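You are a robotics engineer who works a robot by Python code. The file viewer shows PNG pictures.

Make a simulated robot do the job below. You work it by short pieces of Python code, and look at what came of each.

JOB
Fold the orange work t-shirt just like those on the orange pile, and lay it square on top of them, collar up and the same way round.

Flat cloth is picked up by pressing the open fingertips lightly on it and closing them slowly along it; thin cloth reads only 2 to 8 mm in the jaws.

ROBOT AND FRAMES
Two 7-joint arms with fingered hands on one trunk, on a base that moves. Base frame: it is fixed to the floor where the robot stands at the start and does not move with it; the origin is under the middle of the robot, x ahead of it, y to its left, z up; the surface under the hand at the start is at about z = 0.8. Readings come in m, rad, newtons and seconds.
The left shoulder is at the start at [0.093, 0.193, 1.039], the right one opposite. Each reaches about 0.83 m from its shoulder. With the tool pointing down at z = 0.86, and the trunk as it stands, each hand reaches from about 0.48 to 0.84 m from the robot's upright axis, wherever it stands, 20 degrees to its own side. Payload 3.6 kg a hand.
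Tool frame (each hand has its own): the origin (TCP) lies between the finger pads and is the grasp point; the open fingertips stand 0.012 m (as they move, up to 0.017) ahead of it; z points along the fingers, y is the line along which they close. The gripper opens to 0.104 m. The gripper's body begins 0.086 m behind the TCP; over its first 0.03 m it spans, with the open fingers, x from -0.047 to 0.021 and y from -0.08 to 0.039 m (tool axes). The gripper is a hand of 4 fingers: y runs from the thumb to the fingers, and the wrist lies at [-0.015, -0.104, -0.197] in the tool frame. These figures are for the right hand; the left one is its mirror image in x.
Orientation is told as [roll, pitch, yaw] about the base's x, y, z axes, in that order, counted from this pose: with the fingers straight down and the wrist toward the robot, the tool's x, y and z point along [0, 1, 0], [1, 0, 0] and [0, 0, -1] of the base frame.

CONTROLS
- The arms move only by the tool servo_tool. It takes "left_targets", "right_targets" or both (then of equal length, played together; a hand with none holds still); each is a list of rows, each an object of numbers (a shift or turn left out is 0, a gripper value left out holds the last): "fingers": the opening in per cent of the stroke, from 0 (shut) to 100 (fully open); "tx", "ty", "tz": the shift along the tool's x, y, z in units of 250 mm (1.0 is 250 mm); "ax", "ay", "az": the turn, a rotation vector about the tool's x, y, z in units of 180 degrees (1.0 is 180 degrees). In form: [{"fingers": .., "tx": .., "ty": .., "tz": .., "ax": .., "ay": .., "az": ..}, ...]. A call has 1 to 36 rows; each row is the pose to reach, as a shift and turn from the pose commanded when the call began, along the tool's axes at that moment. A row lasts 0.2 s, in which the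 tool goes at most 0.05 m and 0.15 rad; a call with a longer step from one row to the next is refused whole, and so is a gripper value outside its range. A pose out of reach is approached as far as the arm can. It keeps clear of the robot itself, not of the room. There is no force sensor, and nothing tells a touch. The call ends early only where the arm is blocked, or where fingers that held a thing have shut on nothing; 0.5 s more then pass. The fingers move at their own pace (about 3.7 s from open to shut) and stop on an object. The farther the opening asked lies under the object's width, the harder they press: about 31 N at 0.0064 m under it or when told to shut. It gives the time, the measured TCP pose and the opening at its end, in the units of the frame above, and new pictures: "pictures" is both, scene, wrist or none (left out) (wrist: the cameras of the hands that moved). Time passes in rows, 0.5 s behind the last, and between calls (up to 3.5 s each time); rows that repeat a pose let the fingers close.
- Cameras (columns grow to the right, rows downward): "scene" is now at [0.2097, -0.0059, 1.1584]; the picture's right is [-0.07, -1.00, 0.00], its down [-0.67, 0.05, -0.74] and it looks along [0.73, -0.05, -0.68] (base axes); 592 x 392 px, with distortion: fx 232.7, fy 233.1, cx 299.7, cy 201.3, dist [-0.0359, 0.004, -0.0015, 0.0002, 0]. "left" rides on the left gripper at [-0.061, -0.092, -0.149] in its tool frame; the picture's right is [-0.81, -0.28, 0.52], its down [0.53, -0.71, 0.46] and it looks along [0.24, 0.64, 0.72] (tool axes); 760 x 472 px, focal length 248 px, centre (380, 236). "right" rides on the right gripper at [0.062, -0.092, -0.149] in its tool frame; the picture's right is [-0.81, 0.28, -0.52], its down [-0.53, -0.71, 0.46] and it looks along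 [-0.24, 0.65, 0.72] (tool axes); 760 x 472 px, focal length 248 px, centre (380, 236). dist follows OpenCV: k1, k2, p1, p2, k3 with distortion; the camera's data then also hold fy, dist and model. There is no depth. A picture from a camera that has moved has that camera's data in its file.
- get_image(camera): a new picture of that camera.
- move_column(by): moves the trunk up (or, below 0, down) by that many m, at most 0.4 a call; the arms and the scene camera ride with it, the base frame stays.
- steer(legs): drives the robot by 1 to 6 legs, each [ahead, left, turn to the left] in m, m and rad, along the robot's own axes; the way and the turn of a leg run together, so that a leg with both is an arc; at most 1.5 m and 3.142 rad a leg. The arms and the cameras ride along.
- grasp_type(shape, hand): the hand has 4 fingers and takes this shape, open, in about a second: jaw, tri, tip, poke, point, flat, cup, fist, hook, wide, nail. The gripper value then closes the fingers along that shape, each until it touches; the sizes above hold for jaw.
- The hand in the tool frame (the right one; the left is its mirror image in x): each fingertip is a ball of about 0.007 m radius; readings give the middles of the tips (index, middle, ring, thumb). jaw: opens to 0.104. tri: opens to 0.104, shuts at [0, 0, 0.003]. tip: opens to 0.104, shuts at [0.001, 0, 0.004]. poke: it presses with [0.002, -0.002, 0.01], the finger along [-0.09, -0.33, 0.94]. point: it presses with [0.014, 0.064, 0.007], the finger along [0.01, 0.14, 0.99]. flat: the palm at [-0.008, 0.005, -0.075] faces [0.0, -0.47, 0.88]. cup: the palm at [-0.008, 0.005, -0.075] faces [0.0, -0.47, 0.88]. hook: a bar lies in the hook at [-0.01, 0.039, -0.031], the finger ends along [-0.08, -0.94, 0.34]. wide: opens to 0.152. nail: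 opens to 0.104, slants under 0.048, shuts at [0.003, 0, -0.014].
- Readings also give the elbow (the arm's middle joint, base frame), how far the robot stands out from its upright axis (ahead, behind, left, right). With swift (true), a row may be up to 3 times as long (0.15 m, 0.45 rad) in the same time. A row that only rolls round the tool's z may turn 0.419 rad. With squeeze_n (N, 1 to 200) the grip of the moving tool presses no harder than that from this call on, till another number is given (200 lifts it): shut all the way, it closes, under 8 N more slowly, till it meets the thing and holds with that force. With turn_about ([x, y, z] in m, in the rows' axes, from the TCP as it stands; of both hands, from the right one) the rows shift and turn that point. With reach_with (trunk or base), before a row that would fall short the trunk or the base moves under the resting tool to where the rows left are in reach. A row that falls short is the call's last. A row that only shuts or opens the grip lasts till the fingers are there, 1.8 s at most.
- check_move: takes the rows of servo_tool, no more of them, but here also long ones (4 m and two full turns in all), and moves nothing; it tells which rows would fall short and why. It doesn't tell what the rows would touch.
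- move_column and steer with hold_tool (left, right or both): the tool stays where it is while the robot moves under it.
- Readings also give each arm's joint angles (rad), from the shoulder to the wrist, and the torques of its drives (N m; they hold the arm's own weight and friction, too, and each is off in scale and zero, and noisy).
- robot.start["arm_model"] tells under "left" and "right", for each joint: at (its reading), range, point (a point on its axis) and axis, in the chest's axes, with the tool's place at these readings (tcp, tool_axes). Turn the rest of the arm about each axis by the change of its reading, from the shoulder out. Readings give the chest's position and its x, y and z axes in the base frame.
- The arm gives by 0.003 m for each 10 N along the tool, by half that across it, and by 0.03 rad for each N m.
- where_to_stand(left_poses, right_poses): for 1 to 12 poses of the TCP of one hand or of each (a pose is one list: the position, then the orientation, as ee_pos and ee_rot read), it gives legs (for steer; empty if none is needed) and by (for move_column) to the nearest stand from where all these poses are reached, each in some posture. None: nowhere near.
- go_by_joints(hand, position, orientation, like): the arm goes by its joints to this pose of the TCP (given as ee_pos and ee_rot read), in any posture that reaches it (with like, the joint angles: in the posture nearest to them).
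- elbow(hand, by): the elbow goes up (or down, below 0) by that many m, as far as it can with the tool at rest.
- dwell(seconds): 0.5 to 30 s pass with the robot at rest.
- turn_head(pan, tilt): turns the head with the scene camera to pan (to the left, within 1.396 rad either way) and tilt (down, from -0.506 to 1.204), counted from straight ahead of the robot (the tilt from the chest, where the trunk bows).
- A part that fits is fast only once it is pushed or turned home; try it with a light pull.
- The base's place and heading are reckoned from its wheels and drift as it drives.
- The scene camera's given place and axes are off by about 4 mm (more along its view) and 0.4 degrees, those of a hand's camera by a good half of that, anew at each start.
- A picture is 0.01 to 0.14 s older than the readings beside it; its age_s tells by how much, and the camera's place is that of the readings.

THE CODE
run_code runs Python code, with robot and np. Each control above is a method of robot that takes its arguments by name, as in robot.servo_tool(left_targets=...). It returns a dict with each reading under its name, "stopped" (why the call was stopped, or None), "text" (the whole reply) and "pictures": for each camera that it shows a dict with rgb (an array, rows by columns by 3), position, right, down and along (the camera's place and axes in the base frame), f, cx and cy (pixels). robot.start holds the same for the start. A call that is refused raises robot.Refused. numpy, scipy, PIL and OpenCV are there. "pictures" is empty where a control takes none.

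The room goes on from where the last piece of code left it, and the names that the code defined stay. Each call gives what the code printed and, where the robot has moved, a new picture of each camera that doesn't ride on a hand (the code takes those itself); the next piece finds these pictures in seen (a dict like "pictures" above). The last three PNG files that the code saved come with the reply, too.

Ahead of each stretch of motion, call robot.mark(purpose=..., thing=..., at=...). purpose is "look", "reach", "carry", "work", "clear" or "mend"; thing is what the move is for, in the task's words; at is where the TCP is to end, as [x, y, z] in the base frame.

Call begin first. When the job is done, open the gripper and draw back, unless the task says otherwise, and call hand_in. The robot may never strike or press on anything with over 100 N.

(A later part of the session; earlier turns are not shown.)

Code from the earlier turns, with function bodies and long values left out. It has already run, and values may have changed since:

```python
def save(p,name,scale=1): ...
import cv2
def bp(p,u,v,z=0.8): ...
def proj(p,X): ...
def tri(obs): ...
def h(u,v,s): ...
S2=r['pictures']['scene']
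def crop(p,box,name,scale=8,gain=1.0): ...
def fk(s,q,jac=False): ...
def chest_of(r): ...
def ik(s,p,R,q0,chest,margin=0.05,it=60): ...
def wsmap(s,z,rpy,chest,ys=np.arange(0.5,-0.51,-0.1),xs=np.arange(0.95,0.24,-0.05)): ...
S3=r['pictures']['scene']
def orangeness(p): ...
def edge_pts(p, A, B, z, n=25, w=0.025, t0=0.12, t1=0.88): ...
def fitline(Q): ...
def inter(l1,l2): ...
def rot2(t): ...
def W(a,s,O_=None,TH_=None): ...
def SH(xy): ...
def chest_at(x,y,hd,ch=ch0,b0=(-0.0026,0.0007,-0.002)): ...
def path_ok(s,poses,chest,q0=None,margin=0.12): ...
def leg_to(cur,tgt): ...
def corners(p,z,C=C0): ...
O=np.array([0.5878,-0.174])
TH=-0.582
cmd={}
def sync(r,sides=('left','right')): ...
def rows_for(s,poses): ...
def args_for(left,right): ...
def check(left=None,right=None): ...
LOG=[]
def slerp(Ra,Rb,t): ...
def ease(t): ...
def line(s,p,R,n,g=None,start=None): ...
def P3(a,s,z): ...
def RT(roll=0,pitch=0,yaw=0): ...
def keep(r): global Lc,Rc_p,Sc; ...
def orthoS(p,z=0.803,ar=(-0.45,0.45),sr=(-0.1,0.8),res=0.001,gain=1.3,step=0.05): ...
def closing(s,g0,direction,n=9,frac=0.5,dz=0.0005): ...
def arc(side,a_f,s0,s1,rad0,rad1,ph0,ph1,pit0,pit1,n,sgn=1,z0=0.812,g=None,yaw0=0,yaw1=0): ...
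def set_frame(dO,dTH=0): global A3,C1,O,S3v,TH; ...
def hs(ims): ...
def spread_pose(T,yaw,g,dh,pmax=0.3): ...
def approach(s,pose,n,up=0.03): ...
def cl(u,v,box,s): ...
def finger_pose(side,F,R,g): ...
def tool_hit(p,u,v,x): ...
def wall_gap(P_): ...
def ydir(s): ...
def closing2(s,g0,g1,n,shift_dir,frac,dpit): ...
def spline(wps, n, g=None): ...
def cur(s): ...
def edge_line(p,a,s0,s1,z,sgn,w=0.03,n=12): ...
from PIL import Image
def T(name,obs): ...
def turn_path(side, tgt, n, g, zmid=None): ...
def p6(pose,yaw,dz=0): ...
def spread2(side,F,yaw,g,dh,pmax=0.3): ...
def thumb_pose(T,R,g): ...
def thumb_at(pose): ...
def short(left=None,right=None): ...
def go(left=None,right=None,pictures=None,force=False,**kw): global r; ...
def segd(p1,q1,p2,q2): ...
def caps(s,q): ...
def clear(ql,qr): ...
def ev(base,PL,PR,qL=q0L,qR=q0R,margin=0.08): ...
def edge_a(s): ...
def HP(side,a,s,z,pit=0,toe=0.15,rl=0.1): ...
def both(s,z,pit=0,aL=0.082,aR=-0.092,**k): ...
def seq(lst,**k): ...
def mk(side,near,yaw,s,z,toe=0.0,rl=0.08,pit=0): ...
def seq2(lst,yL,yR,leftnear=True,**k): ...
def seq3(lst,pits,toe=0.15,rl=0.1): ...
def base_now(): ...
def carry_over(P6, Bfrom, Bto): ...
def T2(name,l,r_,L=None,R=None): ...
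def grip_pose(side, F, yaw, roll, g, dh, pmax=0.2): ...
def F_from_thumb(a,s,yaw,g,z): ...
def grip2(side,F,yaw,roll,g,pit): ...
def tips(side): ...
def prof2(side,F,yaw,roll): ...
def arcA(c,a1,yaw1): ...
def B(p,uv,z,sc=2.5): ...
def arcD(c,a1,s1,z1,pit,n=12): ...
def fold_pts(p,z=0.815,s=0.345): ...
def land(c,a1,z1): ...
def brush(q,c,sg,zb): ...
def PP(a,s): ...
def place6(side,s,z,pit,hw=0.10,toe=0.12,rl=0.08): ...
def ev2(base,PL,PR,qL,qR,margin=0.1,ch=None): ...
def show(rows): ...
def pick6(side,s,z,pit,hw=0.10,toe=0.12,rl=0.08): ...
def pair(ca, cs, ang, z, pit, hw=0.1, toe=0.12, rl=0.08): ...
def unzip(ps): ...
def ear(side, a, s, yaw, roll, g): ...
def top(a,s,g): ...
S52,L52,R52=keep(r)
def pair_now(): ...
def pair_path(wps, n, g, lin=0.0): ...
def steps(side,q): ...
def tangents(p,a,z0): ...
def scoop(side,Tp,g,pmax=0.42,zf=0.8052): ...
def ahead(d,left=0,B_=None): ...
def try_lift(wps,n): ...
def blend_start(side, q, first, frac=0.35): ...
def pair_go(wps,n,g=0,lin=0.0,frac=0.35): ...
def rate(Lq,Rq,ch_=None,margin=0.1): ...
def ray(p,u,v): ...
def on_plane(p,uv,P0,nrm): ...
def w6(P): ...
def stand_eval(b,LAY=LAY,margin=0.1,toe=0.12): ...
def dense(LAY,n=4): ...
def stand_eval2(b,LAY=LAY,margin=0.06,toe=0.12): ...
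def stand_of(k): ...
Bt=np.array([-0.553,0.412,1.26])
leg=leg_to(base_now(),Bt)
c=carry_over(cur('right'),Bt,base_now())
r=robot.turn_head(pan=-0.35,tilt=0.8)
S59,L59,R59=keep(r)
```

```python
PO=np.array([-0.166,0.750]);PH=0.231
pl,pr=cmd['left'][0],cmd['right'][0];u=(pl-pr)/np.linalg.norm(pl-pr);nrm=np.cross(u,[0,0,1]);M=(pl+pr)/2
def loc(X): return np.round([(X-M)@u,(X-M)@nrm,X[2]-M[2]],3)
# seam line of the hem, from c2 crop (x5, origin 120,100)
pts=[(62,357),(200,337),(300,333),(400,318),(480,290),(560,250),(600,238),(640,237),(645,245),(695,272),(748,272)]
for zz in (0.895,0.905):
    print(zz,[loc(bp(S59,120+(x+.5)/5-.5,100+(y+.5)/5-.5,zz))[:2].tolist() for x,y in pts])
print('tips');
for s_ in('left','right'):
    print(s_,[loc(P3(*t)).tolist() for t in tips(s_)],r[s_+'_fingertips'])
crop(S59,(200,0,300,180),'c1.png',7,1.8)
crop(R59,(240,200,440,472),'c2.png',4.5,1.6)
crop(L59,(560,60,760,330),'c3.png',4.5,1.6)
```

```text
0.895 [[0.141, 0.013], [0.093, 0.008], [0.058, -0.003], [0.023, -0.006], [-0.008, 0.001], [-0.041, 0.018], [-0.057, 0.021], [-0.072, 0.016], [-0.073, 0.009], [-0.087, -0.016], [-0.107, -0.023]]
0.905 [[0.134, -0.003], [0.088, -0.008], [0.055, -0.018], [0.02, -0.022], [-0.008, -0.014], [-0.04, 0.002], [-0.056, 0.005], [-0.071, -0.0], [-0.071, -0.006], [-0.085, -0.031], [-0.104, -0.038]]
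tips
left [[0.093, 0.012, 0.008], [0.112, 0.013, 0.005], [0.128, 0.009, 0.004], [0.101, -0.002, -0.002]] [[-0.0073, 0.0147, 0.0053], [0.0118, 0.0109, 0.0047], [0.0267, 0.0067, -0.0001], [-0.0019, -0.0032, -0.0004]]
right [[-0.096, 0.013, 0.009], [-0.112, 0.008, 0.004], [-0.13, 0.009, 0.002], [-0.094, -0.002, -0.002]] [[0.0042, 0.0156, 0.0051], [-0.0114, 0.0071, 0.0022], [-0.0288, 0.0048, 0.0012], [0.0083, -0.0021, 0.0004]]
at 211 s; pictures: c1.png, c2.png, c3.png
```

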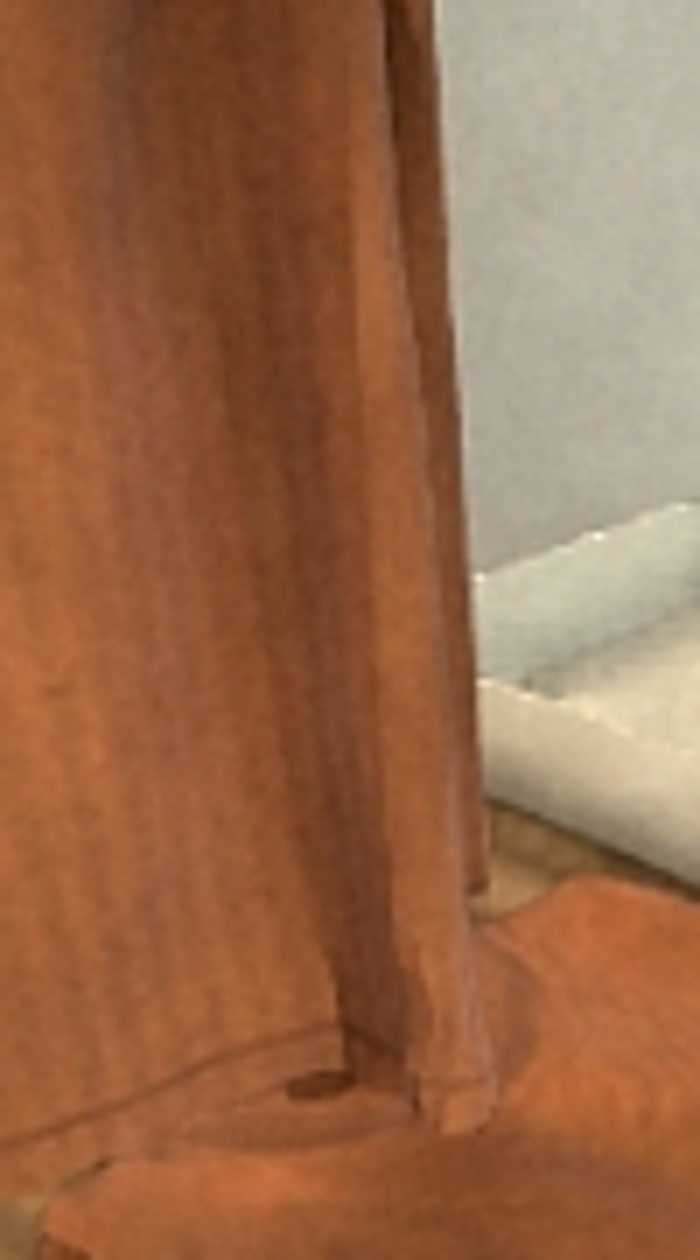

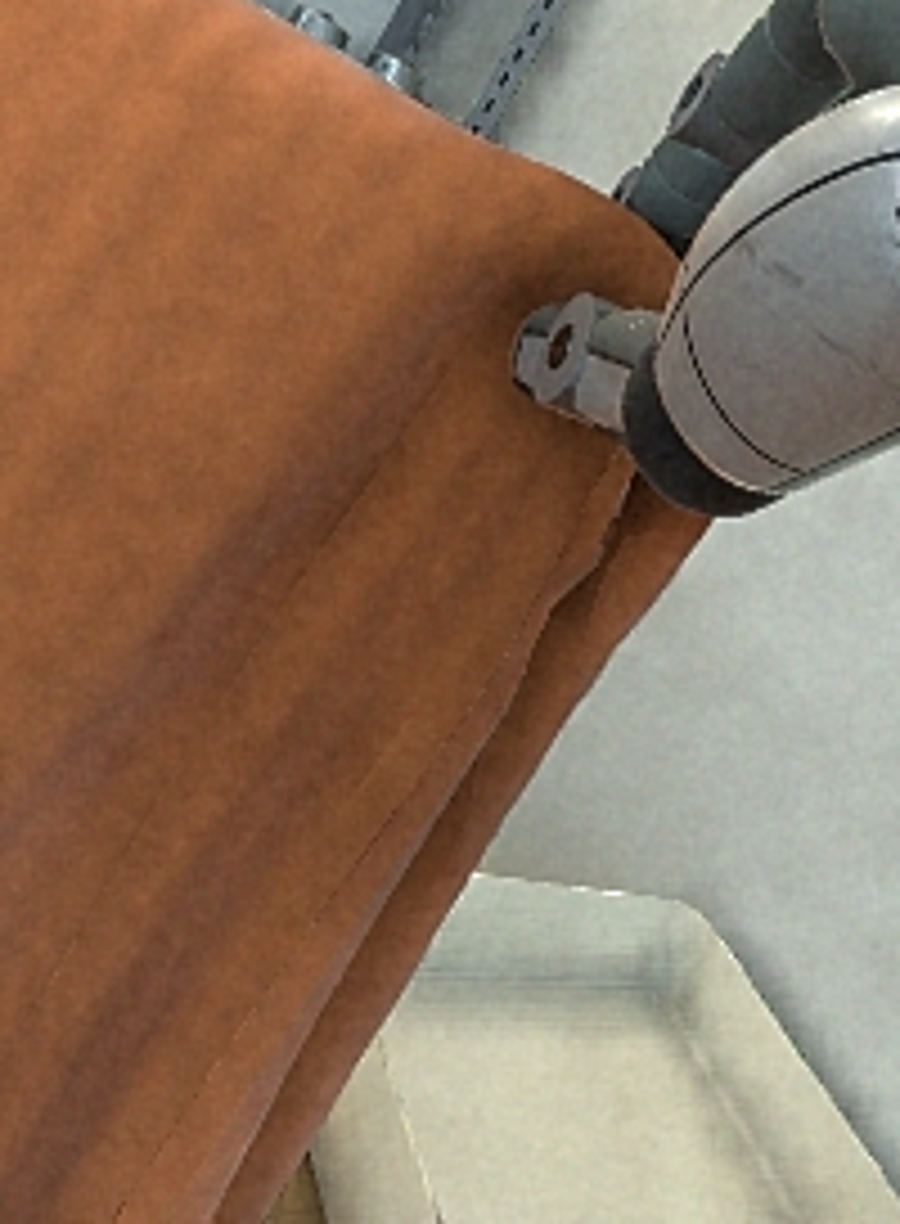

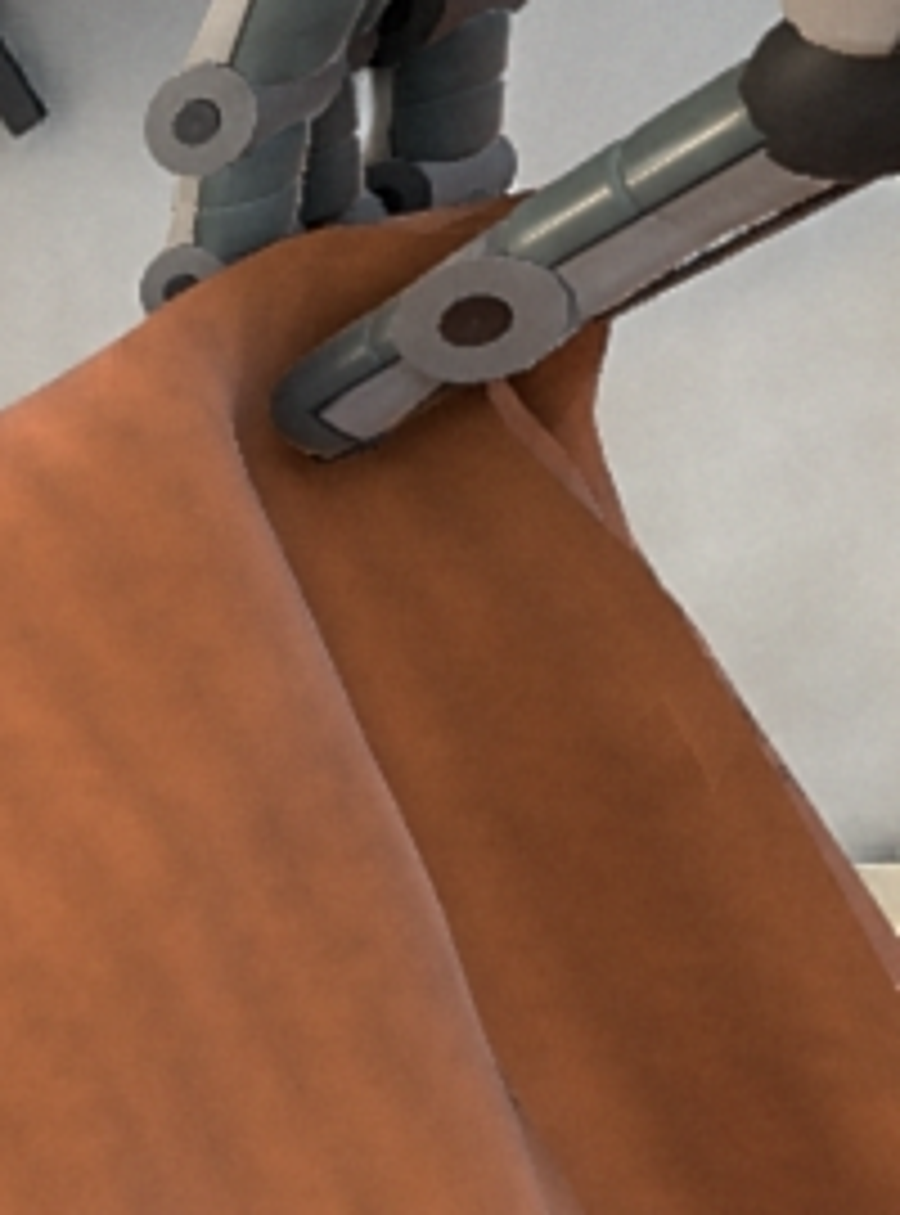

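```python
def toP(xy): return rot2(-PH)@(np.array(xy[:2])-PO)
def lay_wp(t,a_,s_,z,pit,hw=0.102,toe=0.12,rl=0.08,dang=0.0):
    c=PP(a_,s_);return [t,c[0],c[1],PH+np.pi+dang,z,pit,hw,toe,rl]
ca,cs,ang,hw,l0,r0=pair_now();print(toP([ca,cs]),ang,hw)
w0=[0,ca,cs,ang,1.2,-0.9,hw,0.12,0.08]
def test(wps,n,lin=0.0,verbose=True):
    Lq,Rq=pair_go(wps,n,0,lin)
    print(steps('left',Lq),steps('right',Rq),short(Lq,Rq))
    if verbose:
        rows=rate(Lq,Rq,margin=0.04);show(rows[::3]+[rows[-1]])
    return Lq,Rq
for pe in (-0.1,-0.35,-0.6):
    wps=[w0,lay_wp(0.9,-0.02,0.36,1.185,-0.98,dang=-0.1),lay_wp(1.3,0.008,0.365,1.155,-1.0),lay_wp(1.6,0.008,0.315,1.125,-0.95),lay_wp(2.1,0.003,0.235,1.085,-0.85),lay_wp(2.6,0,0.16,1.035,-0.7),lay_wp(3.1,0,0.10,0.98,min(pe,-0.55)),lay_wp(3.6,0,0.055,0.92,min(pe,-0.3)),lay_wp(4.1,0,0.025,0.862,pe)]
    print(pe);test(wps,36,0.5,pe==-0.35)
for nme,uv in dict(shoulder=(268.5,127),neck=(245.5,156.5)).items():
    print(nme,[loc(on_plane(S59,uv,M+nrm*o,nrm)).tolist() for o in (0.015,0.03)])
```

```text
[-0.135   0.2667] 2.80454990460221 0.10211025903404615
-0.1
[0.029 0.062] [0.029 0.062] []
-0.35
[0.029 0.061] [0.029 0.061] ["row 36 (row 36: the arm would meet the robot's body; short by 0.007 m and 0.0 rad; the last pose is in reach with the trunk moved by -0.05 m; with reach_with the robot looks for a place from which the rows are in reach)"]
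0.000 0.000 +0.09 [ 2.65  0.82 -1.42  2.02  0.63 -1.21  1.32] [ 2.55  0.86 -1.33  1.96  0.69 -1.01  1.17]
0.000 0.000 +0.09 [ 2.63  0.62 -1.48  1.87  0.48 -1.38  1.41] [ 2.5   0.82 -1.39  1.61  0.91 -0.56  0.86]
0.000 0.000 +0.09 [ 2.62  0.43 -1.54  1.69  0.38 -1.5   1.47] [ 2.45  0.69 -1.41  1.19  1.82 -0.34 -0.12]
0.000 0.000 +0.09 [ 2.6   0.26 -1.59  1.53  0.31 -1.61  1.51] [ 2.3   0.47 -1.01  0.71  2.17 -0.65 -0.83]
0.000 0.000 +0.09 [ 2.55  0.17 -1.63  1.49  0.28 -1.7   1.57] [ 2.25  0.44 -0.91  0.56  2.25 -0.78 -1.04]
0.000 0.000 +0.09 [ 2.53  0.11 -1.59  1.65  0.34 -1.92  1.63] [ 2.12  0.77 -1.    1.1   2.19 -0.66 -0.76]
0.000 0.000 +0.09 [ 2.72  0.01 -1.76  1.75  0.71 -1.97  1.94] [ 2.06  0.99 -1.04  1.37  2.17 -0.64 -0.65]
0.000 0.000 +0.09 [ 2.8  -0.1  -1.8   1.79  0.98 -1.97  2.14] [ 2.02  1.17 -1.07  1.54  2.17 -0.68 -0.59]
0.000 0.000 +0.09 [ 2.79 -0.19 -1.79  1.81  1.13 -1.97  2.28] [ 1.97  1.31 -1.09  1.65  2.18 -0.72 -0.59]
0.000 0.000 +0.08 [ 2.72 -0.24 -1.75  1.8   1.21 -1.96  2.36] [ 1.95  1.38 -1.13  1.71  2.13 -0.79 -0.56]
0.000 0.000 +0.07 [ 2.64 -0.28 -1.74  1.79  1.24 -1.94  2.43] [ 1.92  1.44 -1.18  1.75  2.09 -0.82 -0.56]
0.000 0.000 +0.05 [ 2.58 -0.36 -1.79  1.79  1.23 -1.94  2.52] [ 1.84  1.5  -1.22  1.79  2.17 -0.73 -0.68]
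0.006 0.000 +0.05 [ 2.5  -0.36 -1.81  1.8   1.17 -1.97  2.54] [ 1.79  1.53 -1.24  1.8   2.23 -0.69 -0.77]
-0.6
[0.029 0.061] [0.029 0.061] ['row 32, 33, 34, 35, 36 (row 32: joint 2, 6 at its end (1 is at the shoulder); short by 0.016 m and 0.0 rad; the last pose is in reach with the trunk moved by 0.15 m; with reach_with the robot looks for a place from which the rows are in reach)']
shoulder [[-0.119, 0.015, -0.27], [-0.122, 0.03, -0.278]]
neck [[-0.064, 0.015, -0.325], [-0.066, 0.03, -0.336]]
at 211 s; pictures: scene
```

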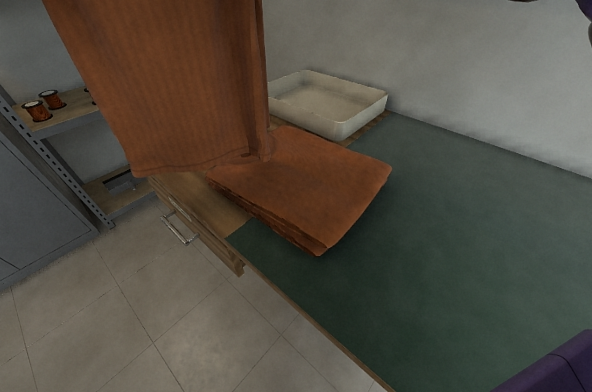

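```python
wps=[w0,lay_wp(0.9,-0.02,0.365,1.188,-0.98,dang=-0.1),lay_wp(1.35,0.008,0.372,1.155,-1.0),lay_wp(1.75,0.008,0.318,1.125,-0.95),lay_wp(2.3,0.003,0.24,1.087,-0.85),lay_wp(2.6,0.001,0.20,1.062,-0.78)]
Lq,Rq=test(wps,28,0.3,False)
robot.mark(purpose='carry',thing='folded orange work t-shirt, lay it on the orange pile',at=[float(x) for x in P3(*PP(0.102,0.025),0.862)])
go(Lq,Rq,pictures='both')
S60,L60,R60=keep(r);print(r['left_fingertips'],r['right_fingertips'])
```

```text
[0.02  0.051] [0.022 0.051] ['row 14 (row 14: the arm is stretched; short by 0.004 m and 0.0 rad; another posture of the arm reaches the last pose; with reach_with the robot looks for a place from which the rows are in reach)']
Traceback (most recent call last):
  File "code132", line 4, in <module>
    go(Lq,Rq,pictures='both')
    ~~^^^^^^^^^^^^^^^^^^^^^^^
  File "code69", line 7, in go
    if sh and not force: raise RuntimeError('would fall short: %s'%sh)
                         ^^^^^^^^^^^^^^^^^^^^^^^^^^^^^^^^^^^^^^^^^^^^^
RuntimeError: would fall short: ['row 14 (row 14: the arm is stretched; short by 0.004 m and 0.0 rad; another posture of the arm reaches the last pose; with reach_with the robot looks for a place from which the rows are in reach)']
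at 211 s; pictures: scene
```

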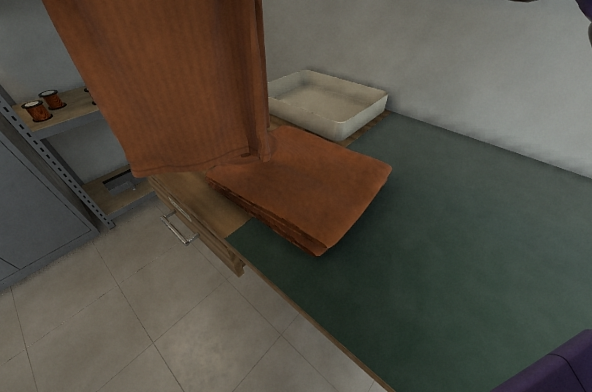

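```python
wps=[w0,lay_wp(0.9,-0.025,0.357,1.188,-0.98,dang=-0.12),lay_wp(1.35,0.006,0.361,1.157,-1.02),lay_wp(1.75,0.008,0.315,1.125,-0.95),lay_wp(2.3,0.003,0.24,1.087,-0.85),lay_wp(2.6,0.001,0.20,1.062,-0.78)]
Lq,Rq=test(wps,28,0.3,False)
go(Lq,Rq,pictures='both')
S60,L60,R60=keep(r);print(r['left_fingertips'],r['right_fingertips'])
```

```text
[0.018 0.047] [0.02  0.047] []
left pos [-0.3102  0.922   1.0618] err [ 0.0002  0.0005 -0.0002] rot [-0.08, -0.777, 1.098] w 0.0056 q [2.712, -0.021, -1.737, 1.768, 0.775, -2.011, 1.981] tq [12.56, 3.72, 6.0, -3.23, -0.92, -0.45, 0.18]
right pos [-0.1118  0.9687  1.062 ] err [0.     0.0004 0.    ] rot [0.077, -0.784, 1.333] w 0.0041 q [2.023, 1.058, -1.014, 1.449, 2.131, -0.665, -0.595] tq [15.59, 2.17, 6.54, 0.74, 0.44, 0.59, 0.0]
[[-0.0073, 0.0147, 0.0053], [0.0118, 0.0109, 0.0047], [0.0267, 0.0067, -0.0001], [-0.0007, -0.0031, -0.0003]] [[0.0039, 0.0145, 0.0054], [-0.0116, 0.0067, 0.0017], [-0.0284, 0.0032, 0.0015], [0.0092, -0.0022, -0.0009]]
at 217 s; pictures: scene, scene.png, left.png, right.png
```

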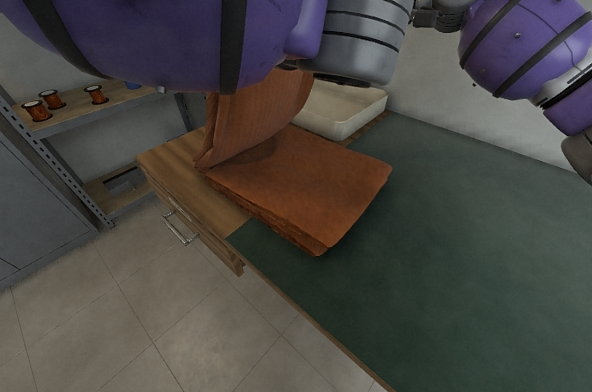

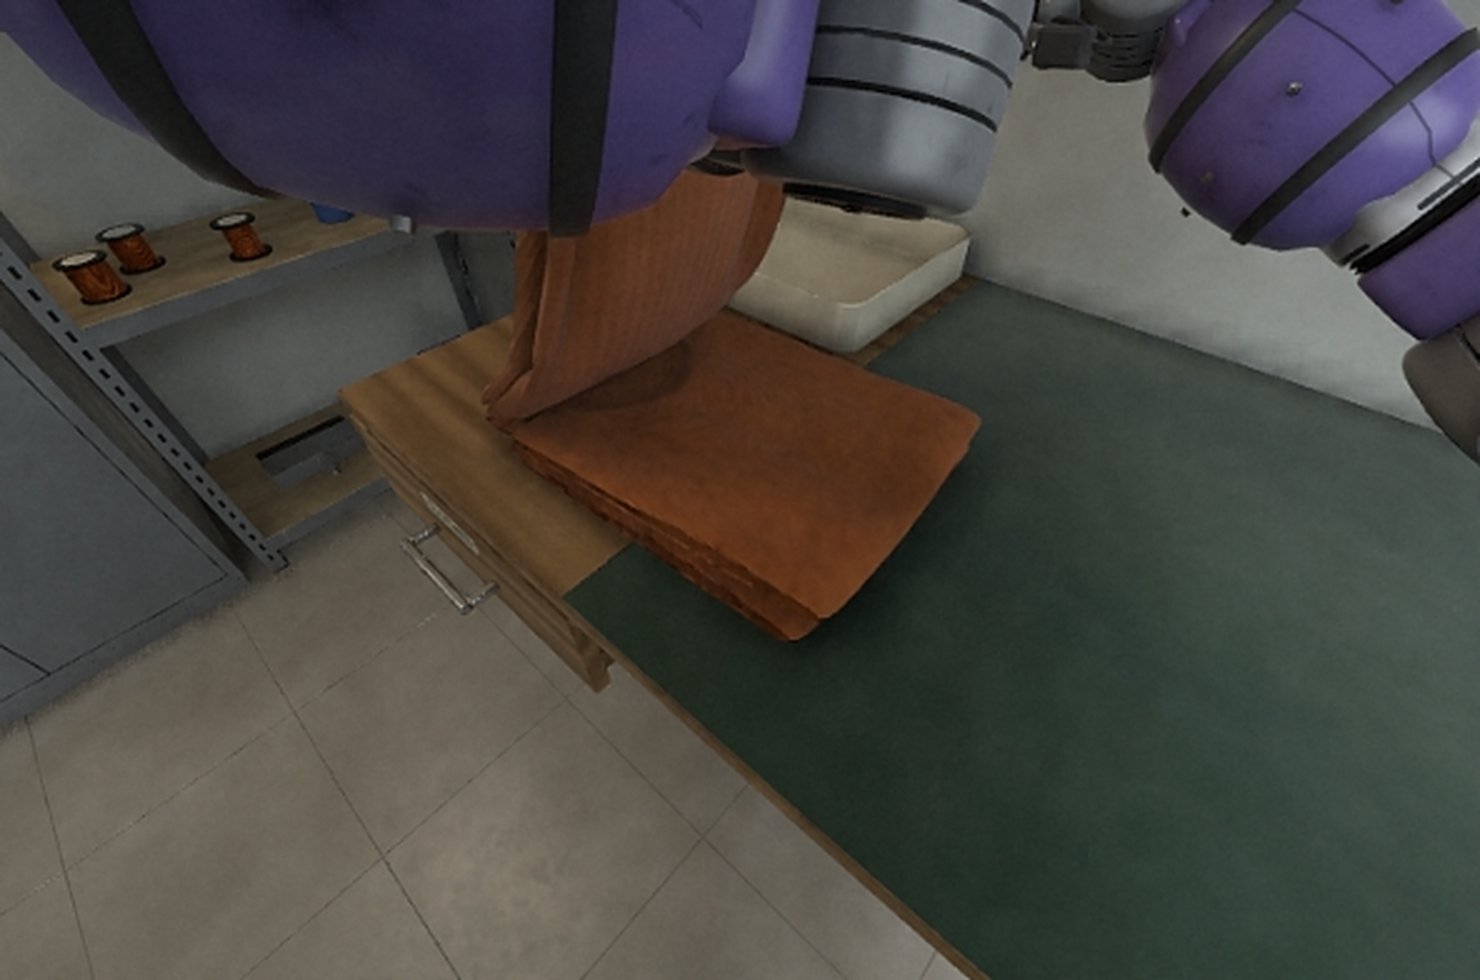

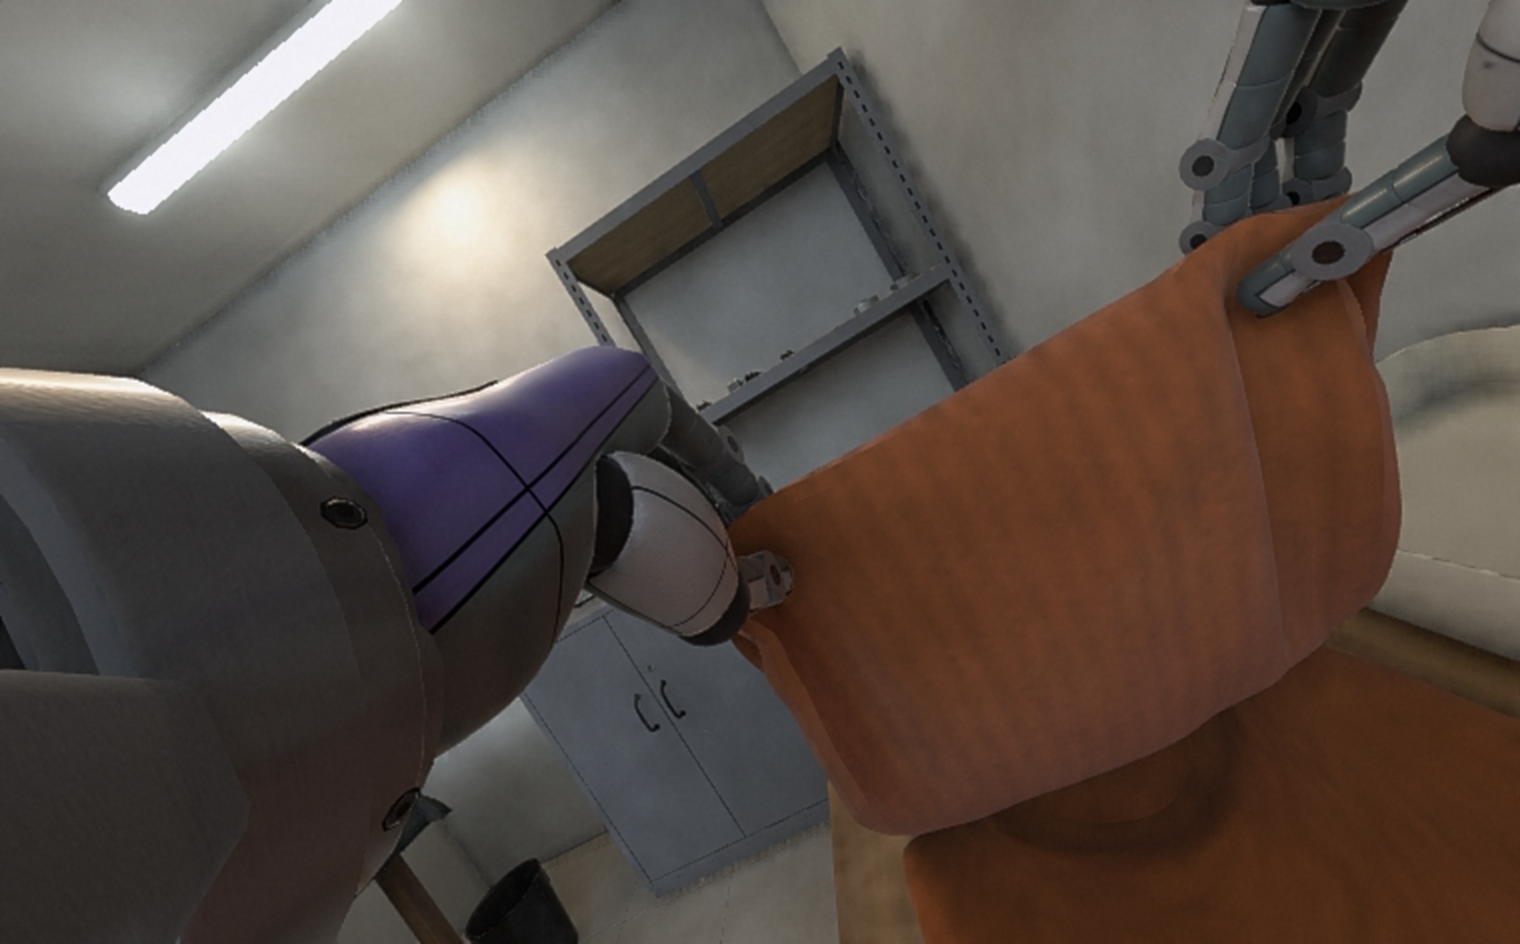

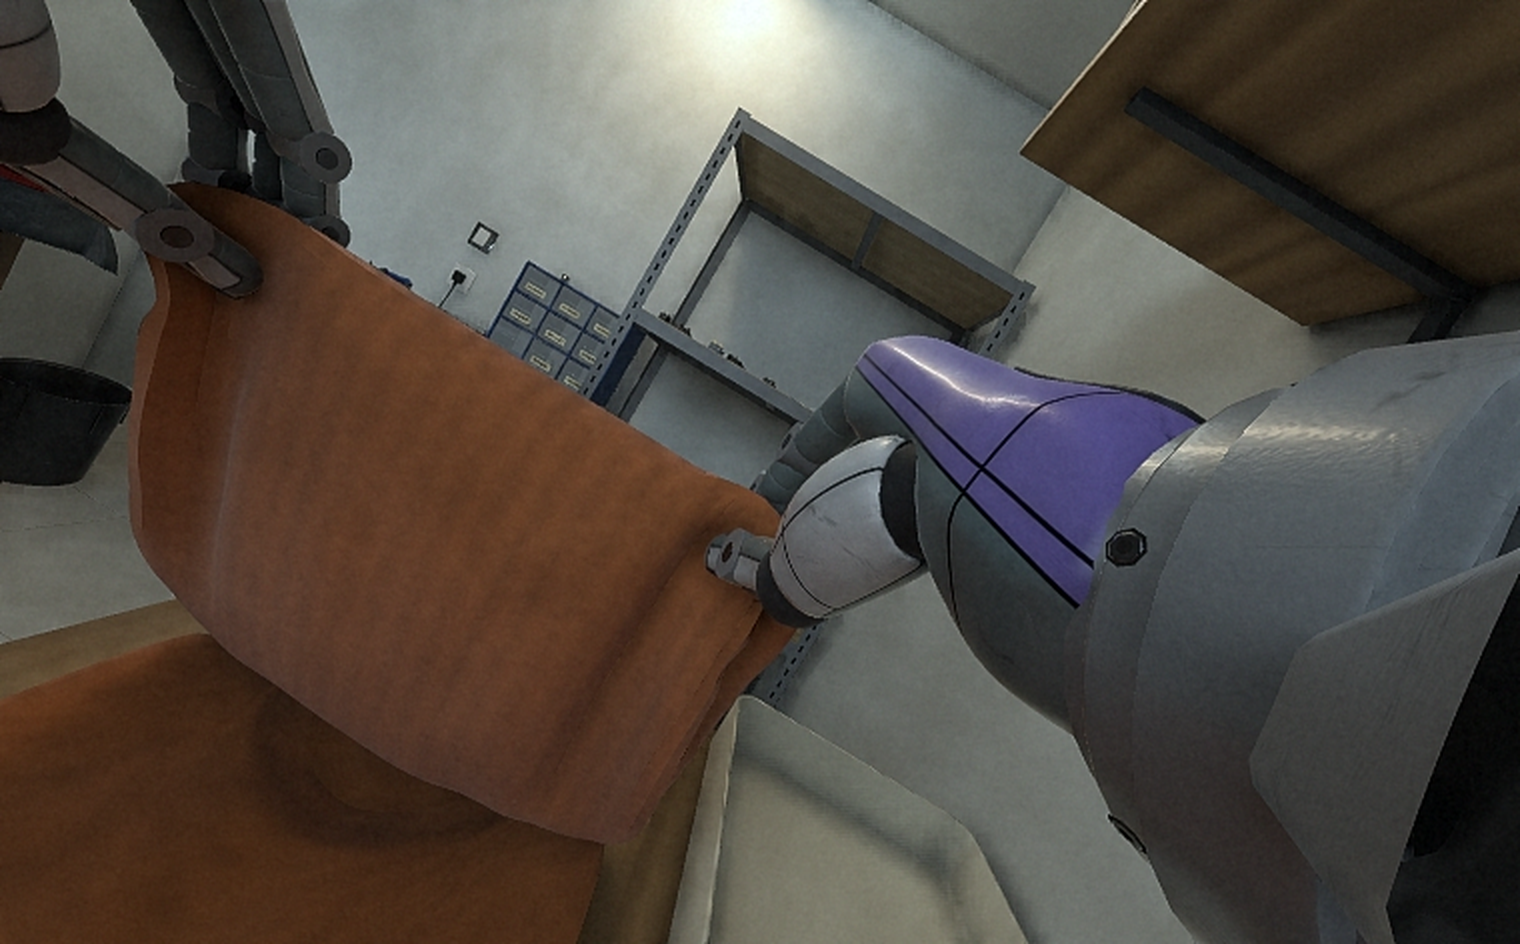

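```python
def BP(p,uv,z,sc=2): return toP(SH(bp(p,*h(*uv,sc),z))).round(4).tolist()
def TP(name,obs):
    X,res=tri([(p,*h(u,v,sc)) for p,u,v,sc in obs]);print(name,np.round([*toP(SH(X)),X[2]],4),res);return X
for z in (0.83,0.838):
    print(z,'near edge L',[BP(L60,uv,z) for uv in [(904,850),(909,890),(919,940)]],'R',[BP(R60,uv,z) for uv in [(200,633),(130,652),(60,677),(3,699)]])
    print(z,'far edge R',[BP(R60,uv,z) for uv in [(604,846),(596,890),(583,940)]],'L',[BP(L60,uv,z) for uv in [(1328,645),(1420,680),(1516,717)]])
TP('near shoulder',[(L60,906,846,2),(R60,205,634,2),(S60,513,432,2.5)])
print('bundle near corner',[BP(S60,(487,420),z,2.5) for z in (0.825,0.836)])
def orthoP(p,z=0.836,ar=(-0.22,0.22),sr=(-0.1,0.42),res=0.0005,gain=1.5,step=0.05):
    As=np.arange(ar[0],ar[1],res);Ss=np.arange(sr[1],sr[0],-res)
    A,S_=np.meshgrid(As,Ss,indexing='xy')
    XY=O+(PO+np.stack([A.ravel(),S_.ravel()],1)@rot2(PH).T)@rot2(TH).T
    uv=proj(p,np.c_[XY,np.full(len(XY),z)]).astype(np.float32)
    im=cv2.remap(np.asarray(p['rgb']).astype(np.uint8),uv[:,0].reshape(A.shape),uv[:,1].reshape(A.shape),cv2.INTER_CUBIC)
    im=np.ascontiguousarray(np.clip(im*gain,0,255).astype(np.uint8));ov=im.copy()
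    for a in np.arange(np.ceil(ar[0]/step)*step,ar[1],step):
        c=int(round((a-ar[0])/res));cv2.line(ov,(c,0),(c,im.shape[0]),(255,255,255),1)
        for I in(im,ov):cv2.putText(I,'%.2f'%a,(c+2,12),0,0.4,(255,255,0),1)
    for s in np.arange(np.ceil(sr[0]/step)*step,sr[1],step):
        r_=int(round((sr[1]-s)/res));cv2.line(ov,(0,r_),(im.shape[1],r_),(255,255,255),1)
        for I in(im,ov):cv2.putText(I,'%.2f'%s,(2,r_-2),0,0.4,(255,255,0),1)
    return cv2.addWeighted(im,0.8,ov,0.2,0)
Image.fromarray(np.hstack([orthoP(L60,res=0.0008),orthoP(R60,res=0.0008),orthoP(S60,res=0.0008)])).save('c1.png')
```

```text
0.83 near edge L [[-0.1383, 0.3146], [-0.1426, 0.2896], [-0.1451, 0.2625]] R [[-0.1438, 0.3174], [-0.1486, 0.2872], [-0.149, 0.2602], [-0.1484, 0.2413]]
0.83 far edge R [[0.1324, 0.3161], [0.1364, 0.2881], [0.1382, 0.2608]] L [[0.138, 0.3056], [0.1391, 0.2655], [0.1398, 0.2339]]
0.838 near edge L [[-0.1364, 0.3062], [-0.1405, 0.2819], [-0.1429, 0.2555]] R [[-0.1374, 0.3088], [-0.1421, 0.2795], [-0.1425, 0.2533], [-0.1419, 0.2349]]
0.838 far edge R [[0.1307, 0.3076], [0.1346, 0.2804], [0.1363, 0.2539]] L [[0.1319, 0.2974], [0.133, 0.2585], [0.1337, 0.2279]]
near shoulder [-0.1352  0.3101  0.8385] [0.0018 0.0005 0.0023]
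bundle near corner [[-0.1302, 0.3649], [-0.1367, 0.3497]]
at 217 s; pictures: c1.png
```

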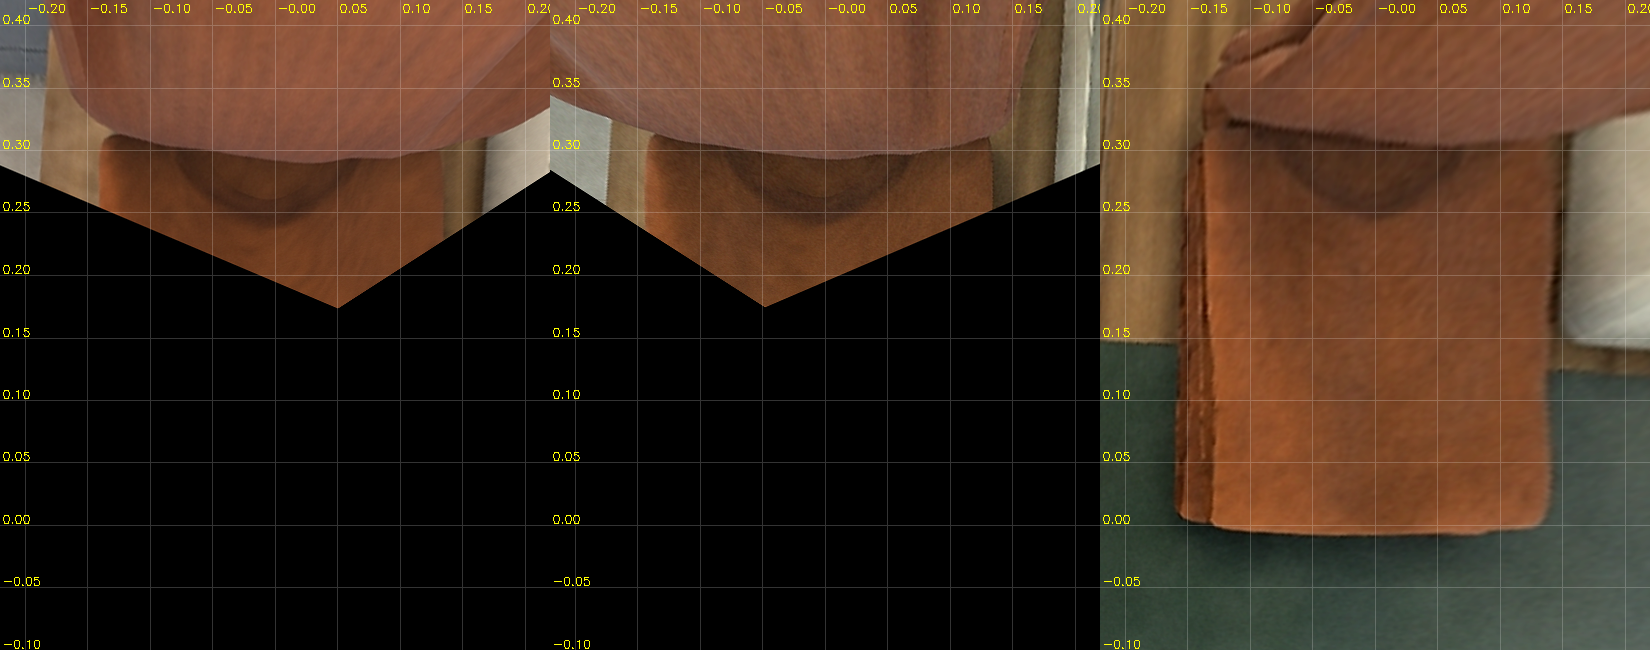

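```python
w1=lay_wp(0,0.001,0.20,1.062,-0.78)
for pe in (-0.3,-0.25,-0.2,-0.1):
    wps=[w1,lay_wp(0.45,-0.001,0.148,1.022,-0.62),lay_wp(0.9,-0.003,0.10,0.975,-0.47),lay_wp(1.4,-0.003,0.058,0.918,min(pe,-0.3)),lay_wp(1.8,-0.003,0.034,0.878,pe),lay_wp(2.05,-0.003,0.025,0.866,pe)]
    Lq,Rq=pair_go(wps,20,0,0.2);sh=short(Lq,Rq);print(pe,sh)
    if not sh: break
go(Lq,Rq,pictures='both')
S61,L61,R61=keep(r);print(r['left_fingertips'],r['right_fingertips'])
```

```text
-0.3 []
left pos [-0.2741  0.7503  0.8667] err [-0.0001  0.0001  0.0007] rot [-0.082, -0.302, 1.094] w 0.0041 q [2.466, -0.342, -1.761, 1.794, 1.162, -1.995, 2.517] tq [10.3, 1.9, 6.57, -1.07, -0.12, -0.33, 0.03]
right pos [-0.0751  0.7974  0.8662] err [0.0004 0.0002 0.0002] rot [0.08, -0.302, 1.332] w 0.0004 q [1.777, 1.51, -1.182, 1.805, 2.128, -0.744, -0.656] tq [9.05, 6.84, 6.38, -0.11, 0.29, 0.29, 0.0]
[[-0.005, 0.014, 0.0046], [0.0103, 0.0117, 0.0038], [0.0269, 0.0049, 0.0001], [-0.0013, -0.0038, 0.001]] [[0.0068, 0.014, 0.0059], [-0.012, 0.0045, 0.003], [-0.0284, 0.0024, 0.0005], [0.0099, -0.003, 0.001]]
at 223 s; pictures: scene, scene.png, left.png, right.png
```

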